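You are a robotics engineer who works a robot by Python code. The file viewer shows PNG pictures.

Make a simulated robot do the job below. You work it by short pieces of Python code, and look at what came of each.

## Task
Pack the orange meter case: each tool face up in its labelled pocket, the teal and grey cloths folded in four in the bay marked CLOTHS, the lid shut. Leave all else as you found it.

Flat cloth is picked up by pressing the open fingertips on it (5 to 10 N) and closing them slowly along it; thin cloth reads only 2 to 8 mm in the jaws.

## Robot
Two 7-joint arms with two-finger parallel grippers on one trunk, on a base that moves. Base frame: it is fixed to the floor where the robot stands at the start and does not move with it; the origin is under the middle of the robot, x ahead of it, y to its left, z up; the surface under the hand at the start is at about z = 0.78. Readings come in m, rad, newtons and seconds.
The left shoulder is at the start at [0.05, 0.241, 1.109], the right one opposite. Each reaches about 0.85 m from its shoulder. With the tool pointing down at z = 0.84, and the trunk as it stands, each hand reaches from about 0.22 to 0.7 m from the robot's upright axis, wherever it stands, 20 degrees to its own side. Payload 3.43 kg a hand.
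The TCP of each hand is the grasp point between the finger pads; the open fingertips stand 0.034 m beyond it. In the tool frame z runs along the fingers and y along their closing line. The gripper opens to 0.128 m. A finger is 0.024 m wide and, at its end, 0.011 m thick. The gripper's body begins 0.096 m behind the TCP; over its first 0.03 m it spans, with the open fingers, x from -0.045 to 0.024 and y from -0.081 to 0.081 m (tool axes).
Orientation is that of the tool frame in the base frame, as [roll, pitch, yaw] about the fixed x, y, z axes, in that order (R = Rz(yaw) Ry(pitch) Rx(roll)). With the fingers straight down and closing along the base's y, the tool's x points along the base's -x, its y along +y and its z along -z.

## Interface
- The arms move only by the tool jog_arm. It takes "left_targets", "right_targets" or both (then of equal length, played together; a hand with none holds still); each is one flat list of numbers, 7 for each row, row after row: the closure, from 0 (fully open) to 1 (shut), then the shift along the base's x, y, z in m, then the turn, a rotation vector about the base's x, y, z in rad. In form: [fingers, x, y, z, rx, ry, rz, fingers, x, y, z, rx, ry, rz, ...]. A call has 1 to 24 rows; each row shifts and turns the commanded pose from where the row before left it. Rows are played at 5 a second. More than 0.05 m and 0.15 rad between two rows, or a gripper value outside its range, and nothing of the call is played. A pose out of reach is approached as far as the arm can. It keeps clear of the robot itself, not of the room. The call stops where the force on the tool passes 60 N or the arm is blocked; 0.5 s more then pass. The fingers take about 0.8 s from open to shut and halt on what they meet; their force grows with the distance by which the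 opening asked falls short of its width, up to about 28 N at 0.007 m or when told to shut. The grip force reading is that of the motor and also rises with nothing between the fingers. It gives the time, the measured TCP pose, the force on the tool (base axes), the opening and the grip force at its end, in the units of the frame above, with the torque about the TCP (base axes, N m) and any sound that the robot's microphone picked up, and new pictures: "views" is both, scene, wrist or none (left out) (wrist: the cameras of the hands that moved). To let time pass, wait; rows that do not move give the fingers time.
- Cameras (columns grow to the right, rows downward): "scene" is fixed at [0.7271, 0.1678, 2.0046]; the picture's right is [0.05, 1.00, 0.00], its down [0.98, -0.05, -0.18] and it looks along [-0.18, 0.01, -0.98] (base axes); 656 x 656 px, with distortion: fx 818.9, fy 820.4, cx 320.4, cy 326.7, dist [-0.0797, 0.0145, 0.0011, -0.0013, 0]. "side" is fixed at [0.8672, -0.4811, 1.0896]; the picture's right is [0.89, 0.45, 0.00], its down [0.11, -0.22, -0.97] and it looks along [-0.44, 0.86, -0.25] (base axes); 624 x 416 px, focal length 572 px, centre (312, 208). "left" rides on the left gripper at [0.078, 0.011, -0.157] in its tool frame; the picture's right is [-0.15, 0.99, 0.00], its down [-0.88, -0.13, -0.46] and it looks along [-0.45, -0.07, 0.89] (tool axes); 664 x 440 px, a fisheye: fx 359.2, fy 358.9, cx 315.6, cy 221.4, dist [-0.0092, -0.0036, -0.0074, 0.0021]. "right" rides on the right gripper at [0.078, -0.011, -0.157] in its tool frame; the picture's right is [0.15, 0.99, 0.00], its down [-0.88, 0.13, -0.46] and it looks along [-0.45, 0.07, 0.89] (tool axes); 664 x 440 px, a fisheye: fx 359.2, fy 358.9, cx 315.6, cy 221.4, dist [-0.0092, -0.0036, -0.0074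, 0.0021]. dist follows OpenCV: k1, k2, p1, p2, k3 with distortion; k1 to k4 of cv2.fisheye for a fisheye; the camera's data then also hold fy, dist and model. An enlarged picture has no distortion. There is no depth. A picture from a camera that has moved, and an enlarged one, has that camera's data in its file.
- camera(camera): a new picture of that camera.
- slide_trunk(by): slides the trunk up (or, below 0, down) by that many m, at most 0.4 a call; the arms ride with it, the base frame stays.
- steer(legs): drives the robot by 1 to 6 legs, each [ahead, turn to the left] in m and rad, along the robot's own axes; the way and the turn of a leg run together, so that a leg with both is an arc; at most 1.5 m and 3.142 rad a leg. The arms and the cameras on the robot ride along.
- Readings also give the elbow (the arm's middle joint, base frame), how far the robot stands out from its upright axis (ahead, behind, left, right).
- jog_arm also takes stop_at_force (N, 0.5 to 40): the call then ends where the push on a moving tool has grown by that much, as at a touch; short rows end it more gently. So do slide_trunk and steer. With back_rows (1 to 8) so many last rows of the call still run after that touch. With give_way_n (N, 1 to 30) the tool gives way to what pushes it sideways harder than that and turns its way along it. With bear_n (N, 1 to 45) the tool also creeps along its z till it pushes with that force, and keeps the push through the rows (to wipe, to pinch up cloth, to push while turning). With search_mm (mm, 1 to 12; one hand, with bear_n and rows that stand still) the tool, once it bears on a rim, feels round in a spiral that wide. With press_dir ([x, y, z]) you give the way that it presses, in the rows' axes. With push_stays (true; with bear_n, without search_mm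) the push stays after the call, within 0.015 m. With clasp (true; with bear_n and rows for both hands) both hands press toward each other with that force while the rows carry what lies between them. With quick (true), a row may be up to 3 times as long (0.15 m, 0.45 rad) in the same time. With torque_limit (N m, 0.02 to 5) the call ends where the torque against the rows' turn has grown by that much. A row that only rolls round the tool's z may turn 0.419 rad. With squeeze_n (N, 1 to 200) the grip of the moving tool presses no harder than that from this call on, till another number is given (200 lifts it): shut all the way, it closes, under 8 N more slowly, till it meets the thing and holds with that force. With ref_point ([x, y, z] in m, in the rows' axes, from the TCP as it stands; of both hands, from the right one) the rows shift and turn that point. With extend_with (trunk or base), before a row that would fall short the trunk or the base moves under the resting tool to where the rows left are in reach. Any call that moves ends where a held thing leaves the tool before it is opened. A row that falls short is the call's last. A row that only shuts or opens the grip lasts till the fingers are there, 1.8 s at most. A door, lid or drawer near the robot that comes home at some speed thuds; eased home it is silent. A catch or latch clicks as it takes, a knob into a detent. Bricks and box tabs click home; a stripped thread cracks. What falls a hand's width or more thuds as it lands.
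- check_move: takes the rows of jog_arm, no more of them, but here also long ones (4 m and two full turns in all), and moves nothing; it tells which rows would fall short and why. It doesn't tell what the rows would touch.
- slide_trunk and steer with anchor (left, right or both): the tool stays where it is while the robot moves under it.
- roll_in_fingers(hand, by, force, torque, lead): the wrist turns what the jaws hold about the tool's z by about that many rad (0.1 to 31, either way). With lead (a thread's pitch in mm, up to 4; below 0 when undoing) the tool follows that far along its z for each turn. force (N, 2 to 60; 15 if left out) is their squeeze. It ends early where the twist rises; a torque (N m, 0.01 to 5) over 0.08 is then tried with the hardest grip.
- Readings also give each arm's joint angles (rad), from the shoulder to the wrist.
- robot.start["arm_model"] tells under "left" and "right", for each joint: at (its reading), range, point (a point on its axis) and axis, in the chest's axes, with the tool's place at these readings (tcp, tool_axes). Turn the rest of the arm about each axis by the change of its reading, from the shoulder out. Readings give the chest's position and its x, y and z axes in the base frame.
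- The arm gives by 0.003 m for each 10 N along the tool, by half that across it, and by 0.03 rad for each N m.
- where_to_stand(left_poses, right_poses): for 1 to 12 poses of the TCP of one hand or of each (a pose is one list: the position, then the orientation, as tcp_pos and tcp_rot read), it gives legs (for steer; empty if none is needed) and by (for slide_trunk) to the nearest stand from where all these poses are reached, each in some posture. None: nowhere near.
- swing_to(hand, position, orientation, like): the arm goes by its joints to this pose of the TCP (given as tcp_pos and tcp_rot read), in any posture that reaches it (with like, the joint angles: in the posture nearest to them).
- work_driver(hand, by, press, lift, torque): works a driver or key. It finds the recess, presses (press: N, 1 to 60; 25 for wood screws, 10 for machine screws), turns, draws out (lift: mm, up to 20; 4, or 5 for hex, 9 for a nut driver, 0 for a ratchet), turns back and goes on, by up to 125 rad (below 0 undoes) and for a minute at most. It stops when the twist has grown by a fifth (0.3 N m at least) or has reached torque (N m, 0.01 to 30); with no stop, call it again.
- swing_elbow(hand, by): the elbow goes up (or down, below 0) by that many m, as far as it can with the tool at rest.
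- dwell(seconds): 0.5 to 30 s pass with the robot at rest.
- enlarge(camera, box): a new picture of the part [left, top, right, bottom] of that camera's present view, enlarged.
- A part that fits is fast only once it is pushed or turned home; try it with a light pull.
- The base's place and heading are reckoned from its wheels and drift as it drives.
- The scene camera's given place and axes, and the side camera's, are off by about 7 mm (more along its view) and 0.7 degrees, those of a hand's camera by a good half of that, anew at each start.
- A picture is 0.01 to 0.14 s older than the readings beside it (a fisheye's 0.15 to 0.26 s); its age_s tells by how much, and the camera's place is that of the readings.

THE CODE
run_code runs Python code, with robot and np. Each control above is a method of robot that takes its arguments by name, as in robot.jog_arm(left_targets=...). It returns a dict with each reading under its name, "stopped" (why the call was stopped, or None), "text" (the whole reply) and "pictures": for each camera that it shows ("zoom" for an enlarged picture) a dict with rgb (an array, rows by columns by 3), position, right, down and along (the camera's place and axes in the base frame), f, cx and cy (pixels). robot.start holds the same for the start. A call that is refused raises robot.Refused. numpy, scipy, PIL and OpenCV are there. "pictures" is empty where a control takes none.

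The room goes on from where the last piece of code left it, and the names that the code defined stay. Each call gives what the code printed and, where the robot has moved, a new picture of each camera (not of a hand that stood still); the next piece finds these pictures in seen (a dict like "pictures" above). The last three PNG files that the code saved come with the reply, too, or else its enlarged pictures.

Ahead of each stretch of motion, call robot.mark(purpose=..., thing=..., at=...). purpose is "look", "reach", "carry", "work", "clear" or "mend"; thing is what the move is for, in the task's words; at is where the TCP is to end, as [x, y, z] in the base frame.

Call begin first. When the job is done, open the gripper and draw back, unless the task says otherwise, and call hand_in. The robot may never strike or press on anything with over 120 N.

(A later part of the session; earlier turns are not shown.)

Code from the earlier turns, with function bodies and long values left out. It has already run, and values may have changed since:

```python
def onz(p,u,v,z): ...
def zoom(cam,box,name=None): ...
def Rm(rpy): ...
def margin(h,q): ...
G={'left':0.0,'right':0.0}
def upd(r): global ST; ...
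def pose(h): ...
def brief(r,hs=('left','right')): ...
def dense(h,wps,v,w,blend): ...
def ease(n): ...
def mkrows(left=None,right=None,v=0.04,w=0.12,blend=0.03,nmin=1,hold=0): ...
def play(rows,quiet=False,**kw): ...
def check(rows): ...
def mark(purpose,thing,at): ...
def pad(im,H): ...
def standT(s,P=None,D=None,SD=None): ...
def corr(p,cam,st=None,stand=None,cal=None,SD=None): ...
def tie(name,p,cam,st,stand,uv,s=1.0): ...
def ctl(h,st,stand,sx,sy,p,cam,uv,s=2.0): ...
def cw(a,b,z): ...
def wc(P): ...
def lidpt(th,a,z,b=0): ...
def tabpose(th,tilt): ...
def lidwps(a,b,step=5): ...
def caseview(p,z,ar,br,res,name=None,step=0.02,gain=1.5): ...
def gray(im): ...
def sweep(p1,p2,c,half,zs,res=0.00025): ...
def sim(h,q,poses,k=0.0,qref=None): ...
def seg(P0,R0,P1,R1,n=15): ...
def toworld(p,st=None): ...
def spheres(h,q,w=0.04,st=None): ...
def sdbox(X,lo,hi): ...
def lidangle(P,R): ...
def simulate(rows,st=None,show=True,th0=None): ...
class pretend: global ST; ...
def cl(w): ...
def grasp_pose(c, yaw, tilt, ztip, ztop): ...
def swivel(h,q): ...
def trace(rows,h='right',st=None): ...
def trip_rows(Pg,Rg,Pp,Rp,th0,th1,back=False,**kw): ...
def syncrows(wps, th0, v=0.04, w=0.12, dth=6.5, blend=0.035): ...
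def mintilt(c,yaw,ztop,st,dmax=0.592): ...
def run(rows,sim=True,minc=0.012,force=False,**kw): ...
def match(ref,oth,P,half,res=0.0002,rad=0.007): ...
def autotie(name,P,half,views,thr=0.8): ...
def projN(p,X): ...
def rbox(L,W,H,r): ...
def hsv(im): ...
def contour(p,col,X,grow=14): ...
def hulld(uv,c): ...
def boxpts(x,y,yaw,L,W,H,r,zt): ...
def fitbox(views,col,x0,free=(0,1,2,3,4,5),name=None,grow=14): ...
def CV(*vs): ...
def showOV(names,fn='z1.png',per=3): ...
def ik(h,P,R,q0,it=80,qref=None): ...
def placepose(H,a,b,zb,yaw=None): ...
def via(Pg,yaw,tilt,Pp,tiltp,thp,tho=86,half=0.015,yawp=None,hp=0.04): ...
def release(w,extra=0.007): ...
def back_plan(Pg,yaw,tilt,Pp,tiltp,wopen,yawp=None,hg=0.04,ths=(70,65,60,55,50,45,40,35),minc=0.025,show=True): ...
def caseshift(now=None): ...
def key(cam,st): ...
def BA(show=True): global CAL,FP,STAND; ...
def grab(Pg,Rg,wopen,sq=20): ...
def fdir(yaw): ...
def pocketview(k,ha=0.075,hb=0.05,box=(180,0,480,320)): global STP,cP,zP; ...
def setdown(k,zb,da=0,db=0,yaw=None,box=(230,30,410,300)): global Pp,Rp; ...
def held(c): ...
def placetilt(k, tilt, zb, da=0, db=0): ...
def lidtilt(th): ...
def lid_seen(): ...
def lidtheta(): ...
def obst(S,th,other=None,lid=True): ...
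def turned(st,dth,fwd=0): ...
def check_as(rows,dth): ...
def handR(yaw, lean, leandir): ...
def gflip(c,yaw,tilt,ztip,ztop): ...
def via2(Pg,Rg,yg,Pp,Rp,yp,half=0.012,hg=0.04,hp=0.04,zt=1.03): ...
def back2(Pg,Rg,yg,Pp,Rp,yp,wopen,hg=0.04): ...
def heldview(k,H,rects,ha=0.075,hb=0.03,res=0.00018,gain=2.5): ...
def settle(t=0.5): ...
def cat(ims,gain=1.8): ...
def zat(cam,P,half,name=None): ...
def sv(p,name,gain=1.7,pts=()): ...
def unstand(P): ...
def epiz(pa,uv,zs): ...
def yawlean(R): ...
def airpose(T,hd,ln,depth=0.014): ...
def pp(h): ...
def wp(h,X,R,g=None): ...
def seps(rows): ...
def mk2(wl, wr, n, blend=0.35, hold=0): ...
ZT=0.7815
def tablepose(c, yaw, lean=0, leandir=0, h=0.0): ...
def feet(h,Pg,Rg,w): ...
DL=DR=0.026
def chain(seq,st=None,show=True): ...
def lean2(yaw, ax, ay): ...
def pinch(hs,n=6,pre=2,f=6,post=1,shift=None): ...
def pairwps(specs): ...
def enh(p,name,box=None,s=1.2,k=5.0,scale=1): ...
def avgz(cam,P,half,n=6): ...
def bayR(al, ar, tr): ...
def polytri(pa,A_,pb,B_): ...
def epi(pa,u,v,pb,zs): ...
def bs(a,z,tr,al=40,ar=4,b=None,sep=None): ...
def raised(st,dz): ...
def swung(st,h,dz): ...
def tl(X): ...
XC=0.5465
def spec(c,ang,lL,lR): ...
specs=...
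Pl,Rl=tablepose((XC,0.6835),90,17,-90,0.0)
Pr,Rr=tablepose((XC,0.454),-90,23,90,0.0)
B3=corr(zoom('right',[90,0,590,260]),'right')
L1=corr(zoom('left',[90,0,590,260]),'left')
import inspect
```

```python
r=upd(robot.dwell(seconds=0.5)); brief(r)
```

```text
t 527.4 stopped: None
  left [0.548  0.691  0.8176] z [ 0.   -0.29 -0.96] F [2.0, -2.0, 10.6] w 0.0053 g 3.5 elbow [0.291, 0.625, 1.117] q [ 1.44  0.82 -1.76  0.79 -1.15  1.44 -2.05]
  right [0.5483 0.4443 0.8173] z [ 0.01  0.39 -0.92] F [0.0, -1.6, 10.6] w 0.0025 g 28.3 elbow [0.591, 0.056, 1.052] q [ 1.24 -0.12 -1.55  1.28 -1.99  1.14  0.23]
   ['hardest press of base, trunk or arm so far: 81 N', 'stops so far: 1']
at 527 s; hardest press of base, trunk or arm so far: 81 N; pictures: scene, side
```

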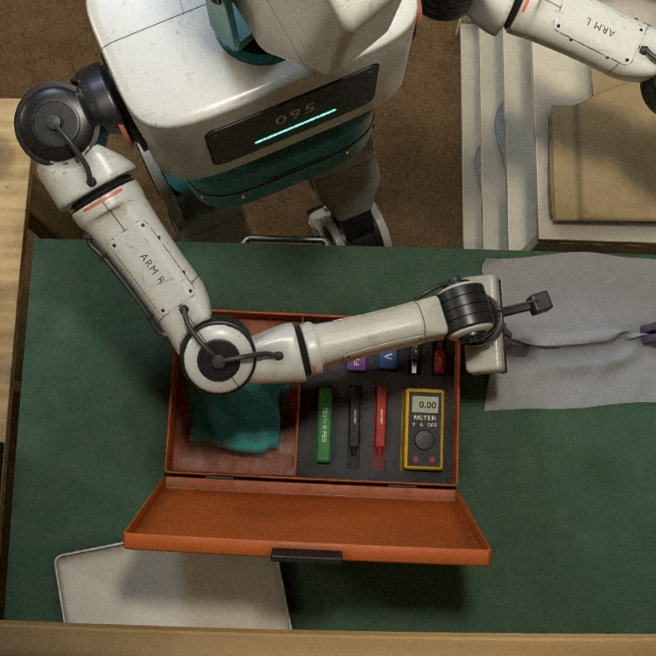

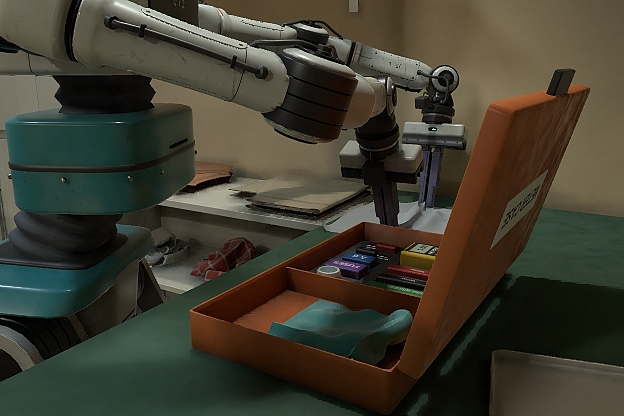

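```python
mark('reach','grey cloth',pose('left')[0])
r=play({'left':np.array([[1,0,0,0,0,0,0]]*2,float)},squeeze_n=200,views='wrist')
print(r['text'][:900])
```

```text
t 527.9 stopped: None
  left [0.548  0.691  0.8176] z [ 0.   -0.29 -0.96] F [2.0, -1.8, 10.7] w 0.0053 g 3.0 elbow [0.291, 0.625, 1.117] q [ 1.44  0.82 -1.76  0.79 -1.15  1.44 -2.05]
   ["left joints allow a turn about the tool's z of: [0.873, -5.236]", 'hardest press of base, trunk or arm so far: 81 N', 'stops so far: 1']
time_s: 527.9
left_tcp_pos: [0.548, 0.691, 0.8176]
left_tcp_rot: [-3.138, -0.298, -1.569]
left_force: [2.0, -1.8, 10.7]
left_mean force: [2.03, -1.8, 10.63]
left_moment: [0.76, 0.11, -0.18]
left_width: 0.0053
left_grip_force: 3.0
left_joint angles: [1.445, 0.82, -1.765, 0.791, -1.152, 1.435, -2.046]
left_elbow: [0.291, 0.625, 1.117]
right_tcp_pos: [0.5483, 0.4443, 0.8173]
right_tcp_rot: [3.138, -0.403, 1.567]
right_force: [0.0, -1.7, 10.7]
right_mean force: [-0.05, -1.65, 10.62]
right_moment: [-0.33, -0.75, -0.22]
right_width: 0.0025
right_grip_force: 28.5
right_joint angles: [1.243, -0.117, -1.552, 1.276, -1.993, 1.14, 0.234]
right_elbow: [0.591, 0.056, 1.052]
left joints allow a turn about the tool's z of: [0.873, -5.236]
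trunk travel left (down, up): [-0.321, 0.08]
robot x, y, heading: [0.2059, 0.0975, 0.383]
stands out: [0.62, 0.28, 0.53, 0.3]
chest position: [0.206, 0.0998, 1.1498]
at 528 s; hardest press of base, trunk or arm so far: 81 N; pictures: scene, side
```

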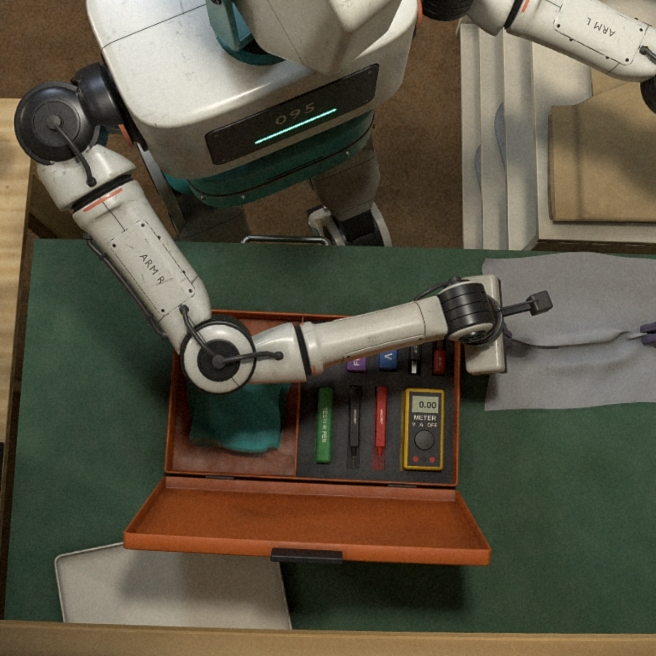

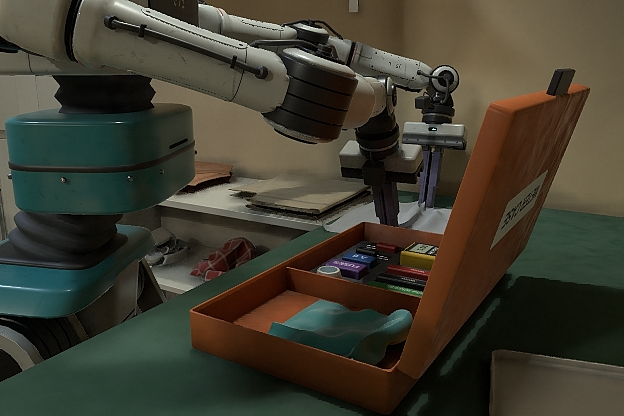

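```python
p=robot.camera(camera='left')['pictures']['left']
from PIL import Image
Image.fromarray(p['rgb']).save('z1.png')
q=zat('left',pp('left'),70); enh(q,'z2.png')
```

```text
at 528 s; hardest press of base, trunk or arm so far: 81 N; pictures: z1.png, z2.png
```

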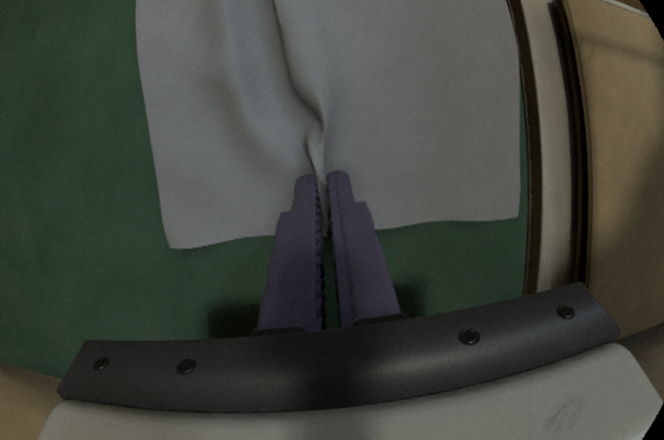

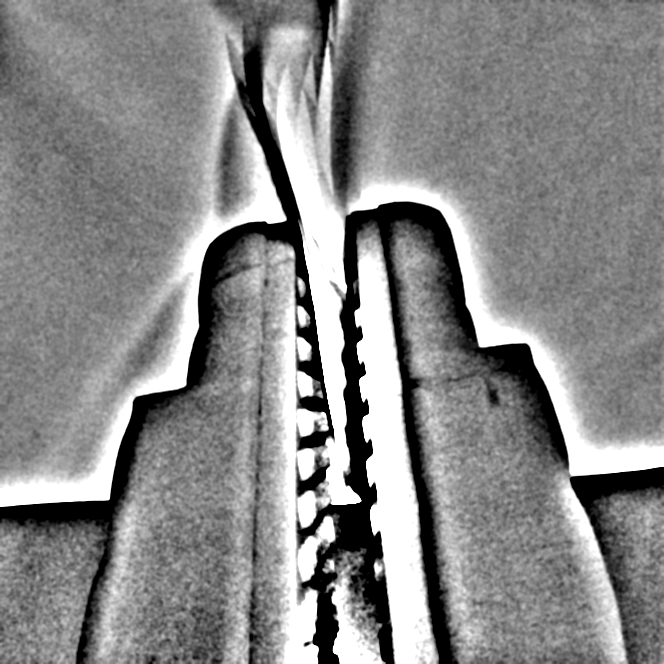

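```python
r=play({'left':np.array([[0.945,0,0,0,0,0,0],[1,0,0,0,0,0,0],[1,0,0,0,0,0,0]],float)},squeeze_n=200)
```

```text
t 530.2 stopped: None
  left [0.5482 0.6915 0.8178] z [-0.   -0.3  -0.96] F [2.2, -2.9, 5.7] w 0.0032 g 27.8 elbow [0.293, 0.624, 1.117] q [ 1.44  0.81 -1.76  0.78 -1.15  1.44 -2.05]
   ["left joints allow a turn about the tool's z of: [0.873, -5.236]", 'hardest press of base, trunk or arm so far: 81 N', 'stops so far: 1']
at 530 s; hardest press of base, trunk or arm so far: 81 N; pictures: scene, side
```

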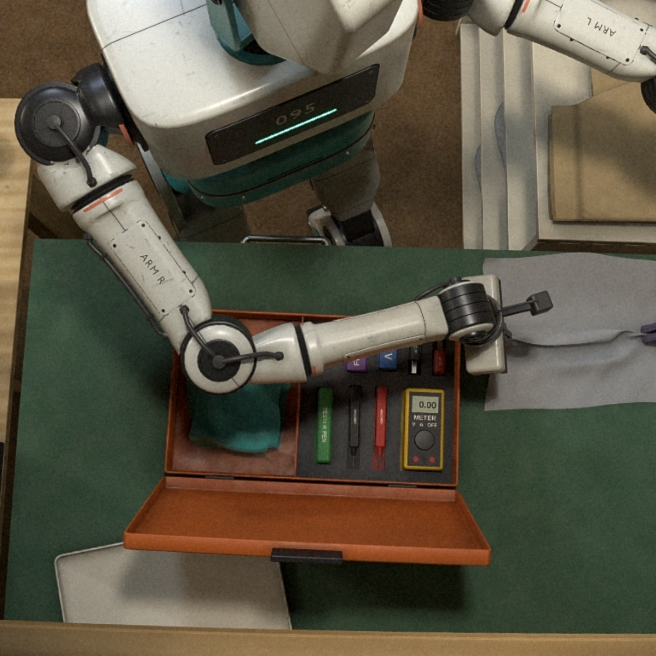

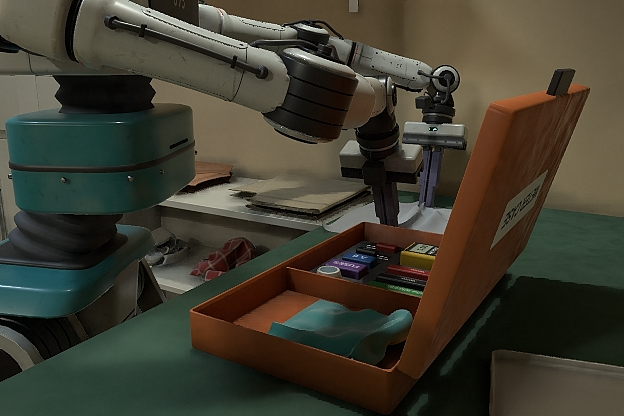

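```python
print(np.linalg.norm(pp('left')-pp('right')))
rows=mk2(*pairwps(specs[:2]),12)
print(seps(rows))
mark('work','grey cloth',pairwps(specs[:2])[0][-1][0])
r=run(rows,views='both')
```

```text
0.22922098446755101
[0.229 0.229 0.228 0.228 0.227 0.227 0.226 0.226 0.226 0.226 0.227 0.227]
rows 12 ikerr 0.0 margin {'left': np.float64(0.4), 'right': np.float64(0.28)} {'Lwall': (0.017, 'wrist', 0, 105)} elbowR [0.613 0.045 1.122] elbowL [0.229 0.644 1.187]
t 533.6 stopped: None
  left [0.5275 0.6858 0.965 ] z [ 0.05 -0.17 -0.98] F [1.7, -1.9, 1.7] w 0.0032 g 28.6 elbow [0.227, 0.645, 1.182] q [ 1.77  1.03 -1.73  1.22 -1.3   1.61 -1.6 ]
  right [0.5684 0.4461 0.963 ] z [-0.01  0.46 -0.89] F [-1.7, -1.0, -1.0] w 0.0025 g 28.1 elbow [0.615, 0.044, 1.121] q [ 1.46 -0.05 -1.37  1.38 -1.82  1.28  0.04]
   ["left joints allow a turn about the tool's z of: [1.396, -4.712]", "right joints allow a turn about the tool's z of: [3.142, -2.967]", 'hardest press of base, trunk or arm so far: 81 N', 'stops so far: 1']
at 534 s; hardest press of base, trunk or arm so far: 81 N; pictures: scene, right, left, side
```

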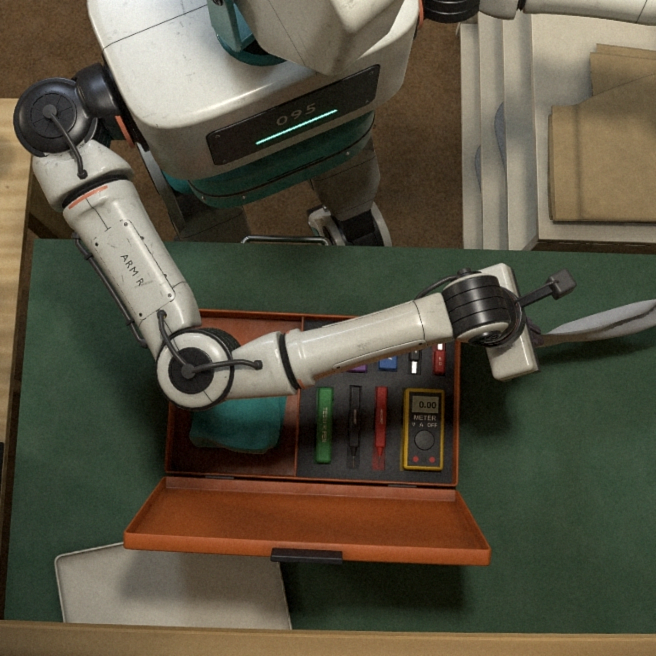

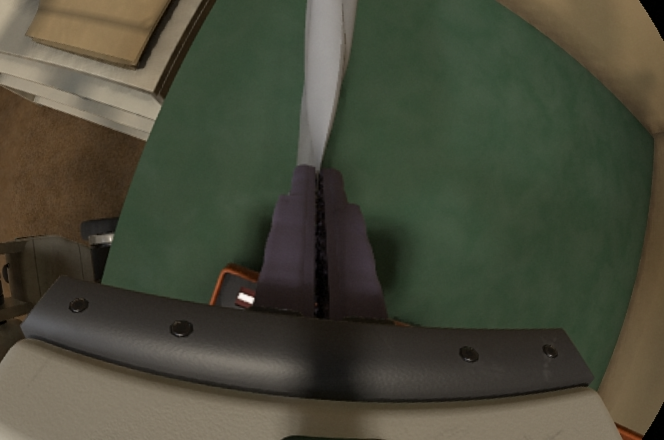

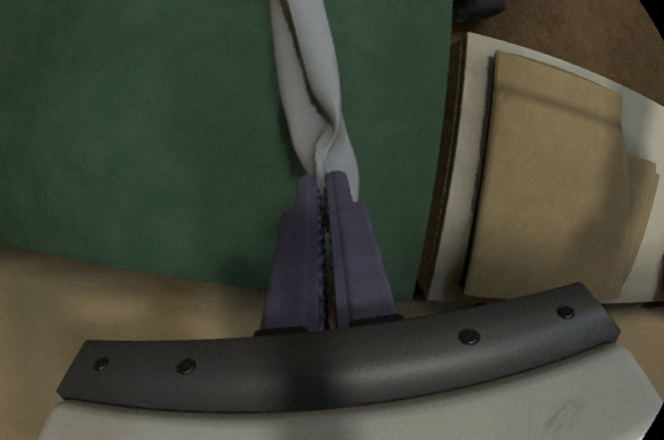

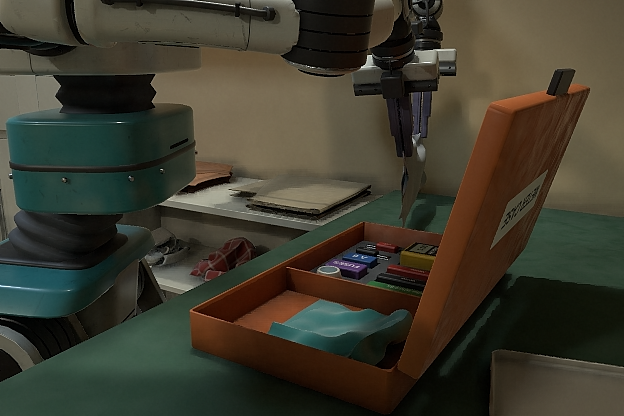

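```python
rows=mk2(*pairwps(specs[2:4]),16)
print(seps(rows))
mark('work','grey cloth',pairwps(specs[2:4])[0][-1][0])
r=run(rows,views='both')
q=zat('side',(pp('left')+pp('right'))/2-np.array([0,0,0.07]),95); sv(q,'z1.png',1.6)
```

```text
[0.223 0.218 0.215 0.213 0.214 0.215 0.216 0.216 0.216 0.215 0.214 0.214
 0.216 0.22  0.224 0.227]
rows 16 ikerr 0.0 margin {'left': np.float64(0.37), 'right': np.float64(0.12)} {'Lwall': (0.055, 'wrist', 0, 105)} elbowR [0.572 0.1   1.098] elbowL [0.131 0.651 1.174]
t 538.2 stopped: None
  left [0.445  0.5859 0.9609] z [ 0.14  0.17 -0.97] F [5.5, -0.9, 3.4] w 0.0032 g 28.1 elbow [0.132, 0.652, 1.173] q [ 1.87  1.34 -1.76  2.16 -1.67  1.57  0.43]
  right [0.6734 0.5693 0.951 ] z [ 0.07  0.79 -0.61] F [-4.4, -1.8, 2.7] w 0.0025 g 28.0 elbow [0.575, 0.094, 1.094] q [ 1.37 -0.26 -1.36  0.74 -1.73  0.7  -1.86]
   ["left joints allow a turn about the tool's z of: [3.316, -2.443]", "right joints allow a turn about the tool's z of: [3.665, -1.047]", 'hardest press of base, trunk or arm so far: 81 N', 'stops so far: 1']
at 539 s; hardest press of base, trunk or arm so far: 81 N; pictures: scene, right, left, side, z1.png
```

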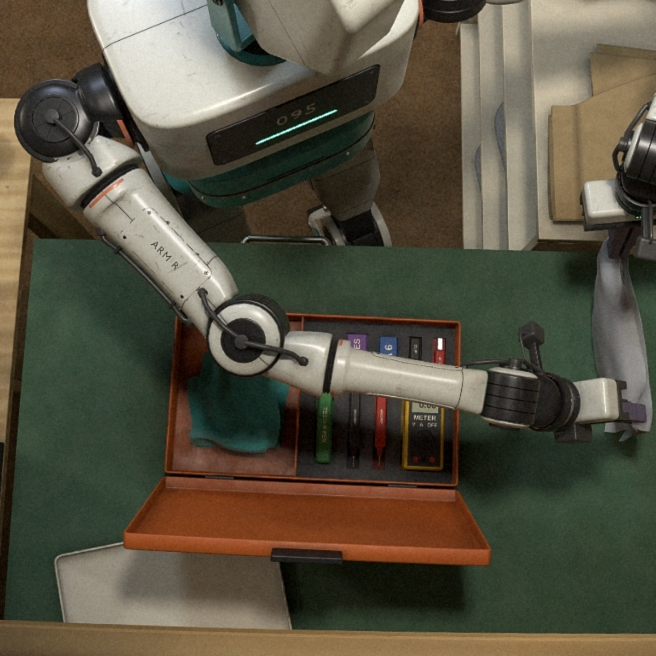

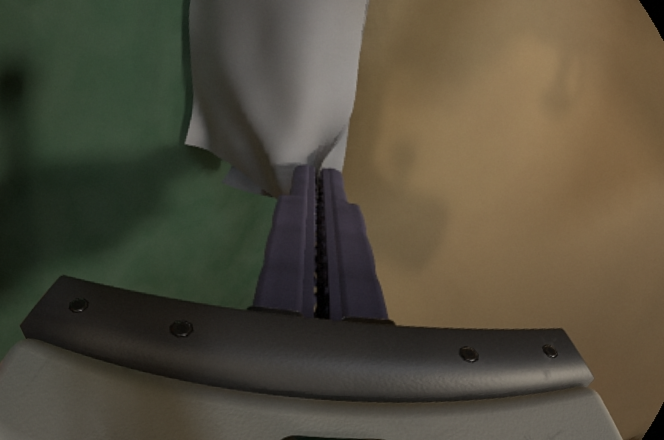

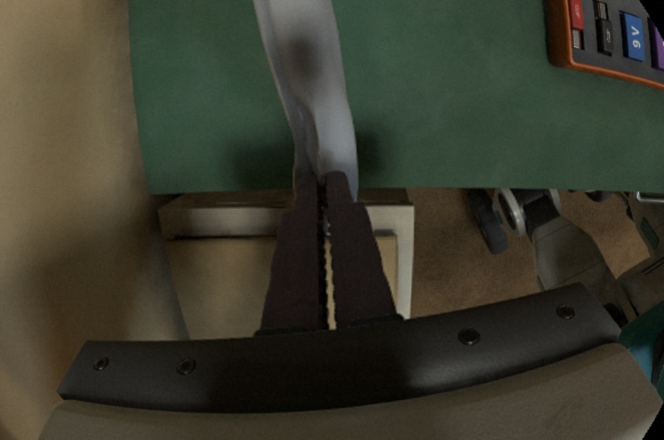

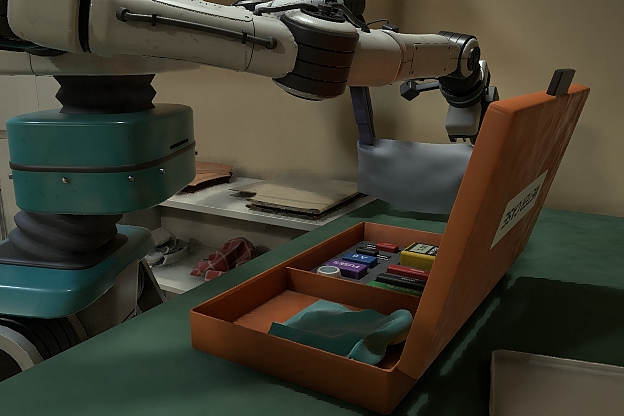

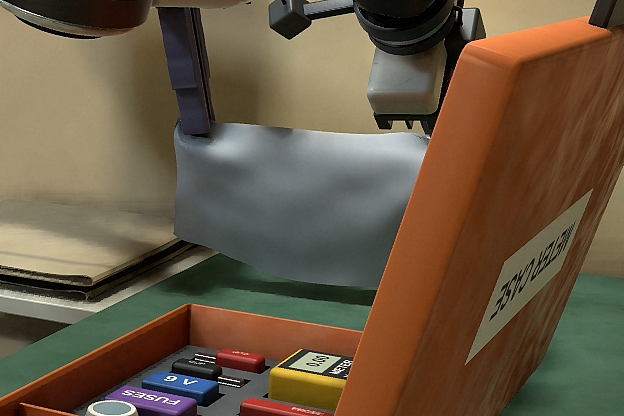

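```python
sp2=[(s[0],s[1],0.225,s[3],s[4]) for s in specs[4:]]
rows=mk2(*pairwps(sp2),16)
print(seps(rows))
st,w=simulate(rows)
for h in('left','right'):
    P=np.array(st[h+'_tcp_pos']);R=Rm(st[h+'_tcp_rot'])
    tips=[P+R@np.array([sx*0.012,sy*0.0125,0.034]) for sx in(-1,1) for sy in(-1,1)]
    print(h,P.round(3),'lowest tip',min(t[2] for t in tips).round(4))
```

```text
[0.226 0.226 0.225 0.225 0.225 0.225 0.225 0.225 0.225 0.225 0.225 0.225
 0.225 0.225 0.225 0.225]
rows 16 ikerr 0.0 margin {'left': np.float64(0.13), 'right': np.float64(0.15)} {'Rarm': (0.038, 'cam', 15, 105)} elbowR [ 0.624 -0.002  1.064] elbowL [0.373 0.572 1.154]
left [0.446 0.417 0.824] lowest tip 0.7875
right [0.675 0.416 0.824] lowest tip 0.7885
at 539 s; hardest press of base, trunk or arm so far: 81 N; pictures: none, as the robot has not moved
```

```python
mark('work','grey cloth',pairwps(sp2)[0][-1][0])
r=run(rows,views='both')
q=zat('scene',np.array([0.56,0.5,0.785]),110); sv(q,'z1.png',1.5)
```

```text
rows 16 ikerr 0.0 margin {'left': np.float64(0.13), 'right': np.float64(0.15)} {'Rarm': (0.038, 'cam', 15, 105)} elbowR [ 0.624 -0.002  1.064] elbowL [0.373 0.572 1.154]
t 542.7 stopped: None
  left [0.4461 0.4173 0.8258] z [ 0.12  0.5  -0.86] F [5.9, -1.7, 7.2] w 0.0032 g 27.9 elbow [0.365, 0.578, 1.126] q [ 1.52  0.54 -2.01  2.3  -2.12  1.77  1.46]
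  right [0.6748 0.4152 0.8233] z [-0.    0.54 -0.84] F [-2.0, 0.5, 3.3] w 0.0025 g 28.3 elbow [0.624, -0.007, 1.059] q [ 1.27  0.11 -1.53  1.18 -1.77  0.89 -1.71]
   ["left joints allow a turn about the tool's z of: [4.712, -1.745]", "right joints allow a turn about the tool's z of: [5.061, -1.222]", 'hardest press of base, trunk or arm so far: 81 N', 'stops so far: 1']
at 543 s; hardest press of base, trunk or arm so far: 81 N; pictures: scene, right, left, side, z1.png
```

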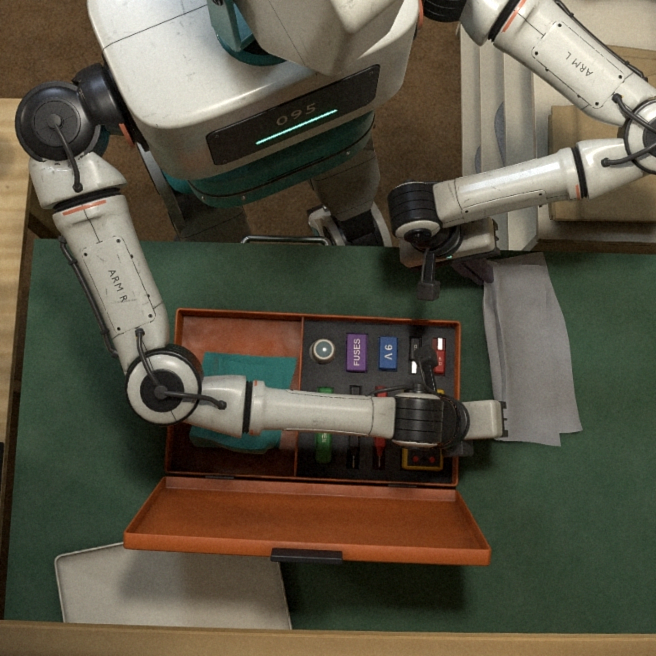

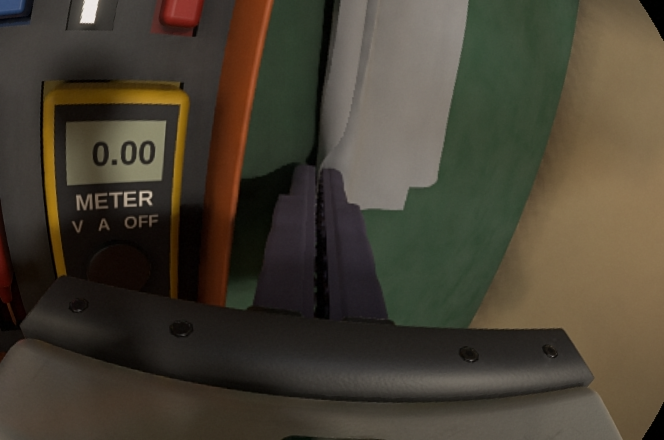

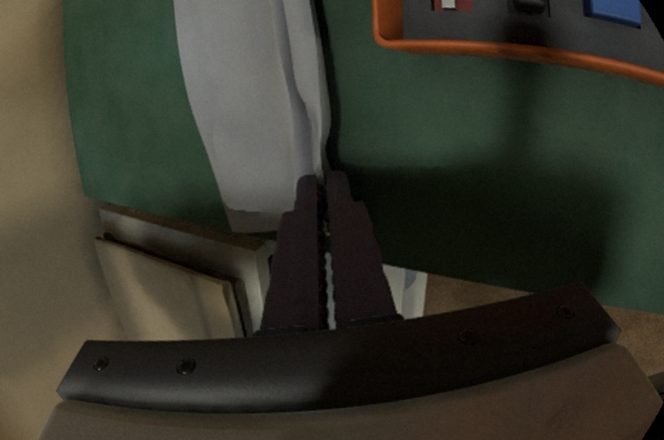

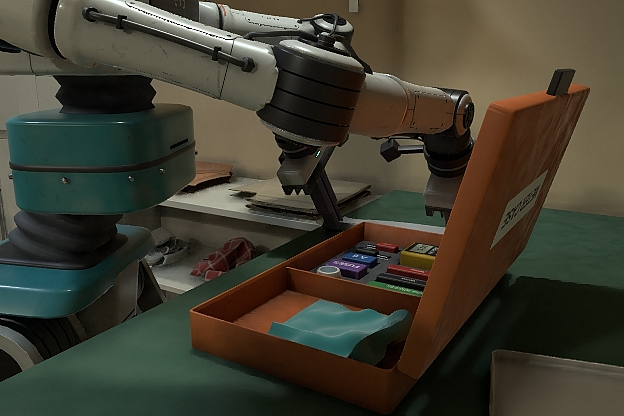

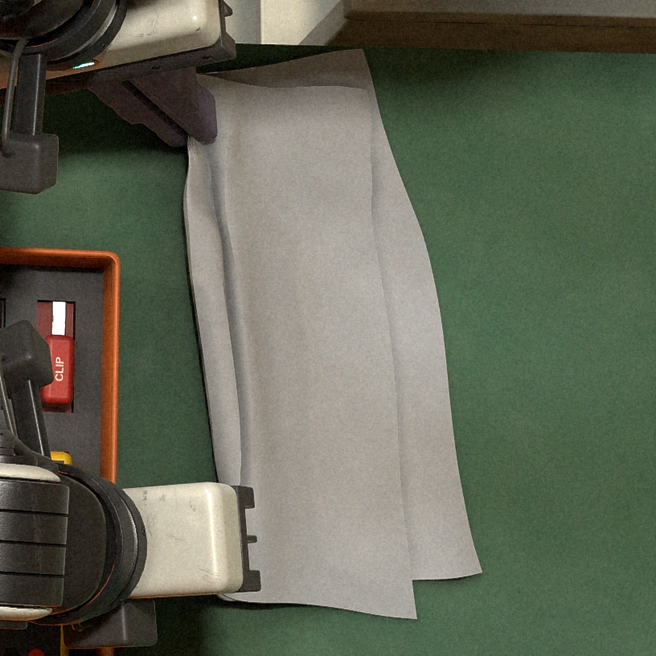

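```python
PL,RL=pose('left'); PR,RR=pose('right')
mark('clear','grey cloth',PR-RR[:,2]*0.04+np.array([0,0,0.02]))
g=cl(0.018)
rows={}
for h,(P,R) in (('left',(PL,RL)),('right',(PR,RR))):
    u=-R[:,2]
    rows[h]=np.array([[g,0,0,0.002,0,0,0],[g]+list(u*0.006)+[0,0,0],[g]+list(u*0.014+[0,0,0.002])+[0,0,0],[g]+list(u*0.016+[0,0,0.008])+[0,0,0],[g]+list(u*0.008+[0,0,0.012])+[0,0,0]],float)
r=run(rows,views='both')
q=zat('scene',np.array([0.56,0.5,0.785]),110); sv(q,'z1.png',1.5)
```

```text
rows 5 ikerr 0.0 margin {'left': np.float64(0.14), 'right': np.float64(0.5)} {'Rarm': (0.039, 'cam', 0, 105), 'Llshelf': (0.041, 'elbow', 4, 105)} elbowR [ 0.639 -0.032  1.089] elbowL [0.384 0.551 1.216]
t 544.2 stopped: None
  left [0.4394 0.3948 0.8859] z [ 0.12  0.5  -0.86] F [4.2, -3.7, 2.0] w 0.0182 g 0.1 elbow [0.385, 0.555, 1.198] q [ 1.77  0.44 -2.    2.38 -1.83  1.73  1.56]
  right [0.6758 0.3912 0.8849] z [ 0.    0.54 -0.84] F [-1.4, 2.5, 1.0] w 0.0185 g 0.1 elbow [0.639, -0.036, 1.086] q [ 1.36  0.22 -1.48  1.36 -1.75  1.   -1.63]
   ["left joints allow a turn about the tool's z of: [4.538, -1.396]", "right joints allow a turn about the tool's z of: [5.061, -1.396]", 'hardest press of base, trunk or arm so far: 81 N', 'stops so far: 1']
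at 544 s; hardest press of base, trunk or arm so far: 81 N; pictures: scene, right, left, side, z1.png
```

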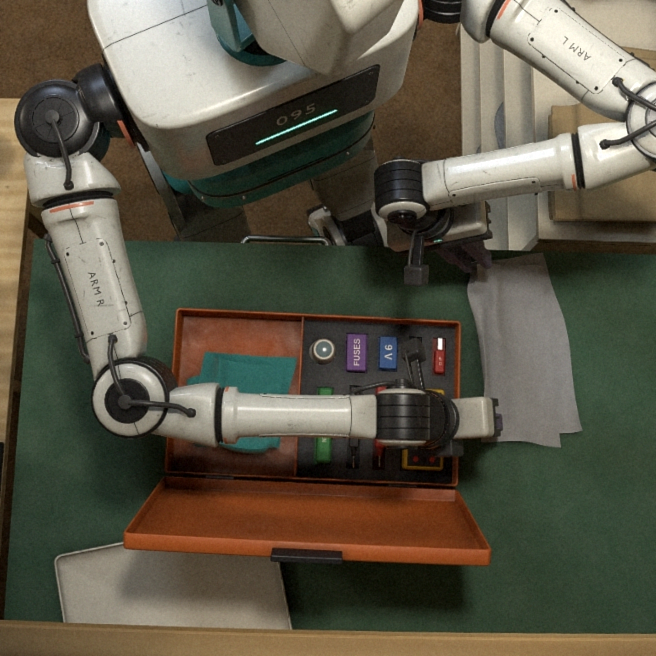

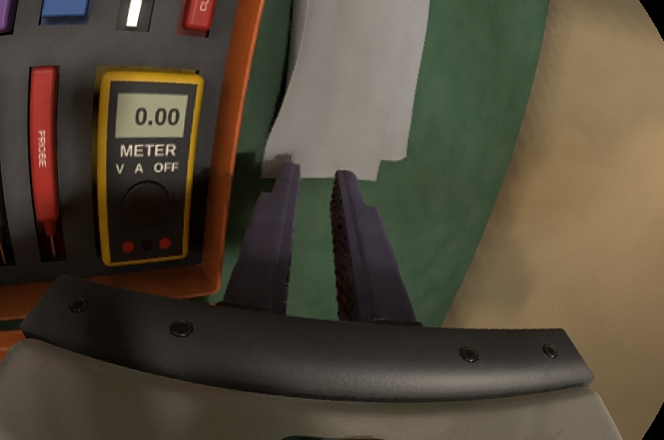

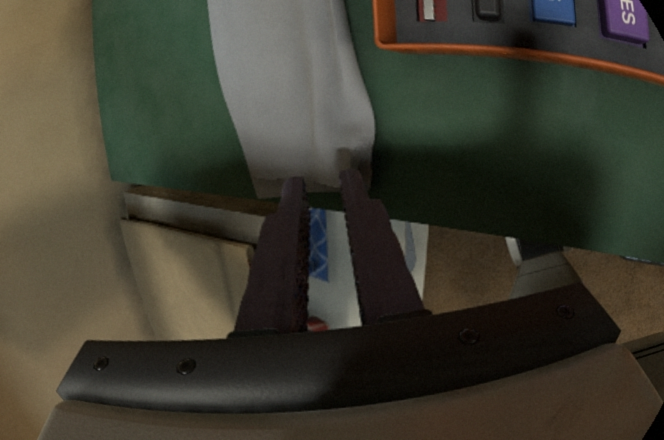

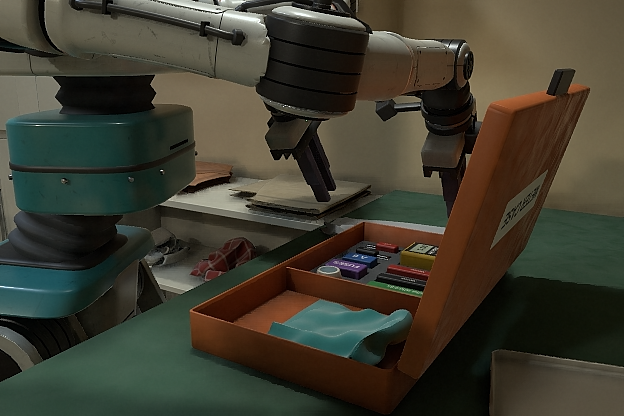

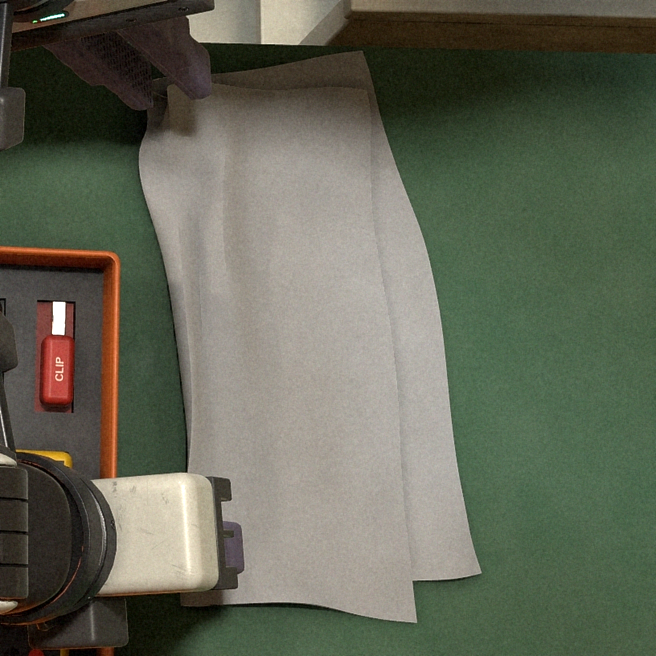

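```python
pts={'bot near hem':(365,50),'bot hem1':(400,180),'bot hem2':(428,250),'bot hem mid':(442,330),'bot hem3':(455,460),'bot far hem':(482,573),'top near hem':(366,88),'top hem1':(374,200),'top hem mid':(392,340),'top hem3':(401,480),'top far hem':(417,622)}
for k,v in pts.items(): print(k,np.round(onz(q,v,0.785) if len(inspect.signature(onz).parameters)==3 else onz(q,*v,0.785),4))
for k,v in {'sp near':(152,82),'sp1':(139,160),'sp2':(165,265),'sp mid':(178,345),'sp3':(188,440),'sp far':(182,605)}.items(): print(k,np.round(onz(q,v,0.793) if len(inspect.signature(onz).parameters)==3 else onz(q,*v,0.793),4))
a=zat('side',np.array([0.50,0.45,0.80]),55); sv(a,'z1.png',1.8)
b=zat('right',np.array([0.58,0.47,0.79]),150); sv(b,'z2.png',1.5)
c=zat('left',np.array([0.54,0.47,0.79]),150); sv(c,'z3.png',1.8)
```

```text
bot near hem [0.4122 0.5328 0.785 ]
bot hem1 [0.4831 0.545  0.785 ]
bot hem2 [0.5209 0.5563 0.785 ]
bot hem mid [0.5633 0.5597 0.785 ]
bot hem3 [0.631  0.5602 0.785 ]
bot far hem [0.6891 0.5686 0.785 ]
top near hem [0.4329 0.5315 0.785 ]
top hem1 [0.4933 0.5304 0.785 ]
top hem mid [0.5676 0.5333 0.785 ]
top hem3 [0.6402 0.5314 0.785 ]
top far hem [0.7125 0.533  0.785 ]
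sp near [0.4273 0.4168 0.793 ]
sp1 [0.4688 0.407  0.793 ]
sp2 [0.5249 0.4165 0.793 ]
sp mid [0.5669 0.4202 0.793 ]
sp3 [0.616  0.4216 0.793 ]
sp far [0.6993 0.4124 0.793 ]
at 544 s; hardest press of base, trunk or arm so far: 81 N; pictures: z1.png, z2.png, z3.png
```

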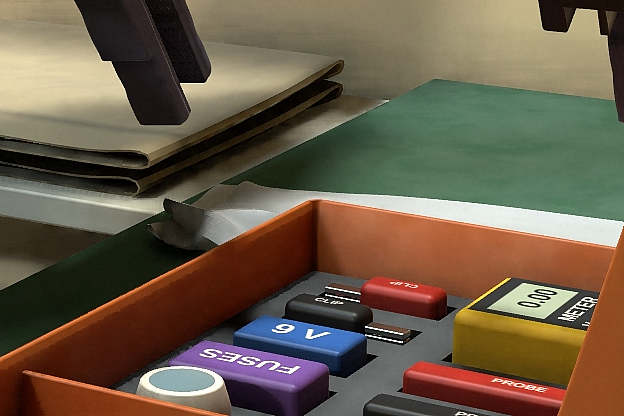

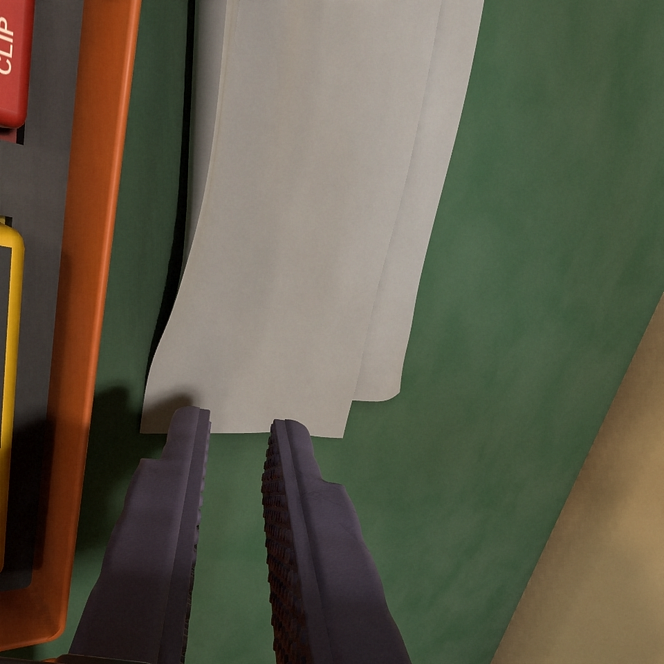

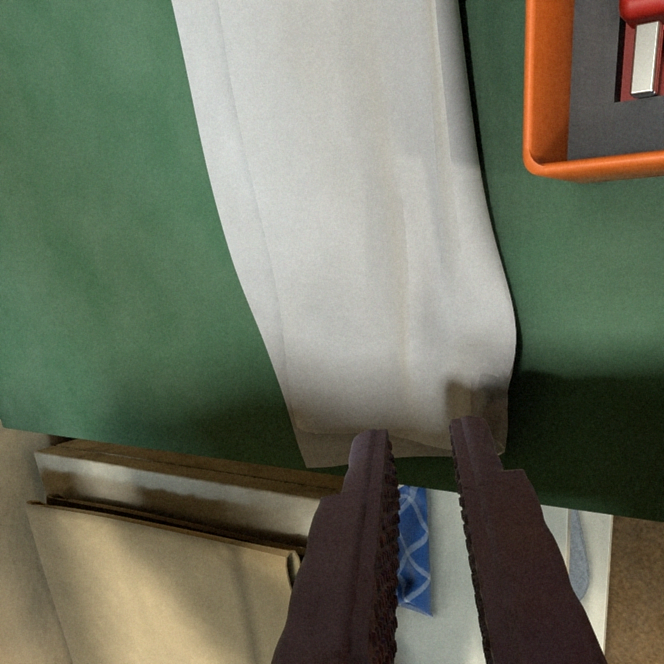

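```python
def edgepose(E,R,w=0.0):
    # TCP so that the middle of the lowest outer fingertip edge is at E
    c=[R@np.array([0,s*(0.011+w/2),0.034]) for s in(-1,1)]; o=min(c,key=lambda v:v[2])
    return np.array(E,float)-o
def hempose(x,ye,lean,h):
    R=handR(90,lean,-90); c=[R@np.array([s*0.012,0,0.034]) for s in(-1,1)]; o=min(c,key=lambda v:v[2])
    return np.array([x,ye,ZT+h])-o,R
print(ZT,DL,DR)
for ax,ay in((0,38),(4,42),(0,45)):
    Rs=lean2(0,ax,ay)
    P1=edgepose((0.674,0.511,ZT+0.011),Rs); P2=edgepose((0.660,0.533,ZT+0.005),Rs)
    Ph,Rh=hempose(0.553,0.553,33,0.045)
    wr=[(P1+[0,-0.035,0.045],Rs,0.95),(P1,Rs,1.0)]
    wl=[(np.array([0.47,0.52,0.885]),lean2(140,8,-5),cl(0.04)),(Ph,Rh,cl(0.056))]
    print(ax,ay,P1.round(3),Ph.round(3))
    rows=mk2(wl,wr,18); st,w=simulate(rows); print(check(rows)[:200])
    chain([(None,[(P2,Rs)])],st)
```

```text
0.7815 0.026 0.026
0 38 [0.674 0.499 0.826] [0.553 0.561 0.862]
rows 18 ikerr 0.0 margin {'left': np.float64(0.08), 'right': np.float64(0.21)} {'Rarm': (0.047, 'cam', 0, 105), 'Llshelf': (0.043, 'elbow', 1, 105)} elbowR [0.579 0.075 1.055] elbowL [0.271 0.634 1.144]
every row is in reach
rows 1 ikerr 0.0 margin {'right': np.float64(0.1)} {'Rarm': (0.052, 'finger', 0, 105)} elbowR [0.557 0.101 1.056] elbowL [0.271 0.634 1.144]
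4 42 [0.672 0.496 0.825] [0.553 0.561 0.862]
rows 18 ikerr 0.0 margin {'left': np.float64(0.08), 'right': np.float64(0.29)} {'Rarm': (0.046, 'cam', 0, 105), 'Llshelf': (0.043, 'elbow', 1, 105)} elbowR [0.59  0.053 1.045] elbowL [0.271 0.634 1.144]
every row is in reach
rows 1 ikerr 0.0 margin {'right': np.float64(0.2)} {'Rarm': (0.051, 'finger', 0, 105)} elbowR [0.573 0.077 1.044] elbowL [0.271 0.634 1.144]
0 45 [0.674 0.495 0.824] [0.553 0.561 0.862]
rows 18 ikerr 0.0 margin {'left': np.float64(0.08), 'right': np.float64(0.31)} {'Rarm': (0.047, 'cam', 0, 105), 'Llshelf': (0.043, 'elbow', 1, 105)} elbowR [0.59  0.046 1.035] elbowL [0.271 0.634 1.144]
every row is in reach
rows 1 ikerr 0.0 margin {'right': np.float64(0.22)} {'Rarm': (0.053, 'finger', 0, 105)} elbowR [0.574 0.07  1.035] elbowL [0.271 0.634 1.144]
at 544 s; hardest press of base, trunk or arm so far: 81 N; pictures: scene, side
```

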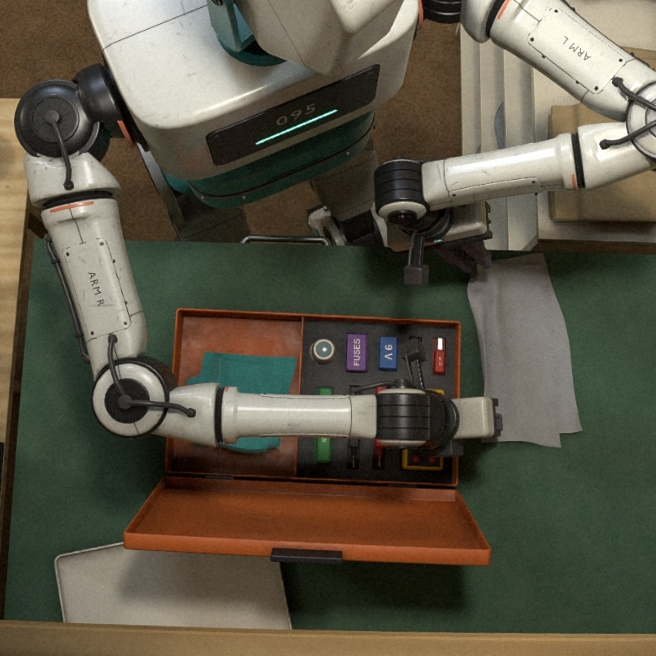

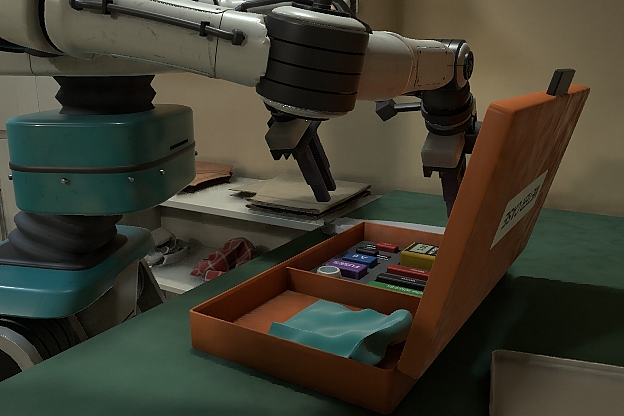

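```python
Rs=lean2(0,0,39)
P1=edgepose((0.674,0.511,ZT+0.010),Rs)
Ph,Rh=hempose(0.553,0.553,33,0.035)
wr=[(P1+[0,-0.035,0.045],Rs,0.95),(P1,Rs,1.0)]
wl=[(np.array([0.47,0.52,0.885]),lean2(140,8,-5),cl(0.04)),(Ph,Rh,cl(0.056))]
mark('reach','grey cloth',P1)
r=run(mk2(wl,wr,18),views='both')
q=zat('scene',np.array([0.56,0.5,0.785]),110); sv(q,'z1.png',1.5)
```

```text
rows 18 ikerr 0.0 margin {'left': np.float64(0.08), 'right': np.float64(0.23)} {'Rarm': (0.047, 'cam', 0, 105), 'Llshelf': (0.043, 'elbow', 1, 105)} elbowR [0.581 0.071 1.051] elbowL [0.273 0.634 1.139]
t 548.7 stopped: None
  left [0.5536 0.5619 0.8517] z [ 0.   -0.54 -0.84] F [2.3, -1.8, 1.3] w 0.0542 g 0.1 elbow [0.27, 0.635, 1.135] q [ 1.52  0.9  -1.84  1.17 -0.89  1.39 -1.83]
  right [0.6737 0.4987 0.8249] z [-0.01  0.63 -0.78] F [-2.2, 0.3, 2.4] w 0.0 g 22.2 elbow [0.582, 0.068, 1.051] q [ 1.23 -0.17 -1.45  0.77 -1.7   0.81 -1.94]
   ["left joints allow a turn about the tool's z of: [1.222, -5.061]", "right joints allow a turn about the tool's z of: [5.061, -1.047]", 'hardest press of base, trunk or arm so far: 81 N', 'stops so far: 1']
at 549 s; hardest press of base, trunk or arm so far: 81 N; pictures: scene, right, left, side, z1.png
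```

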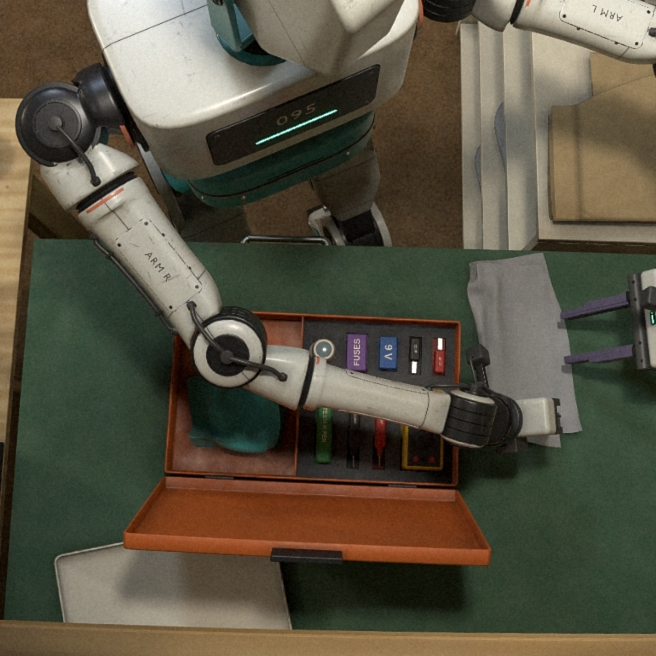

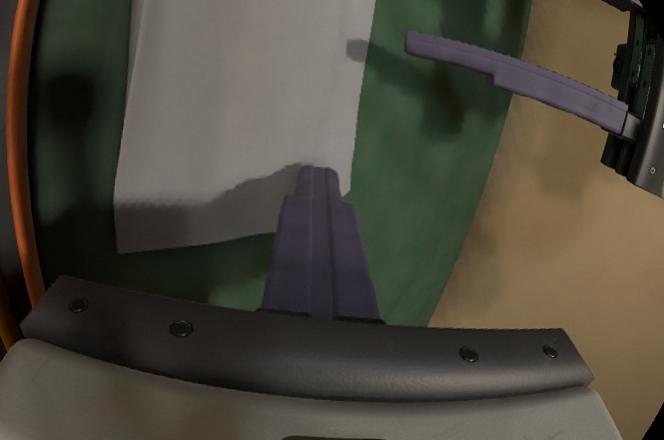

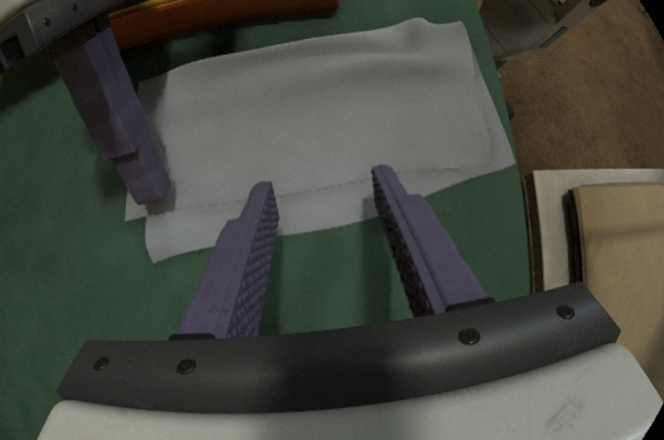

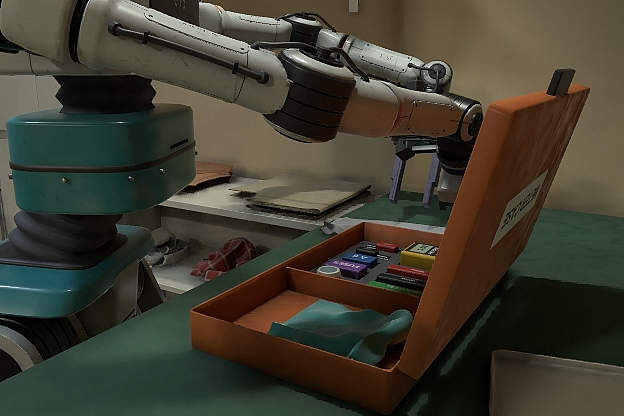

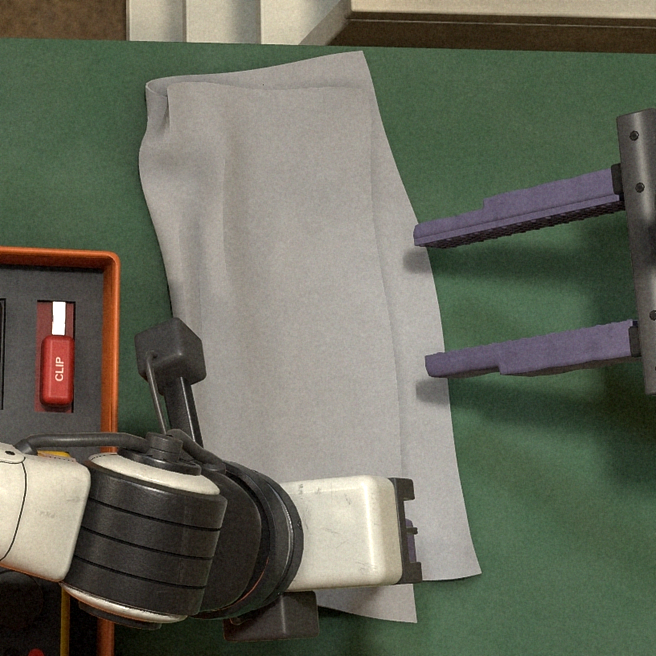

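```python
d=np.array([-0.014,0.023,0]); n=7
rows={'right':np.array([[1]+[0]*6]*3+[[1]+list(d/n)+[0]*3]*n,float)}
mark('work','grey cloth',pose('right')[0]+d)
r=play(rows,bear_n=7,press_dir=[0,0,-1],views='both')
q=zat('scene',np.array([0.56,0.5,0.785]),110); sv(q,'z1.png',1.5)
c=zat('left',np.array([0.58,0.50,0.79]),220); sv(c,'z2.png',1.8)
```

```text
t 551.1 stopped: None
  right [0.6606 0.5211 0.8154] z [-0.    0.63 -0.78] F [0.8, -1.8, 6.4] w 0.0 g 21.9 elbow [0.56, 0.095, 1.051] q [ 1.22 -0.28 -1.45  0.62 -1.69  0.78 -1.99]
   ["right joints allow a turn about the tool's z of: [3.142, -0.873]", 'hardest press of base, trunk or arm so far: 81 N', 'stops so far: 1']
at 551 s; hardest press of base, trunk or arm so far: 81 N; pictures: scene, right, side, z1.png, z2.png
```

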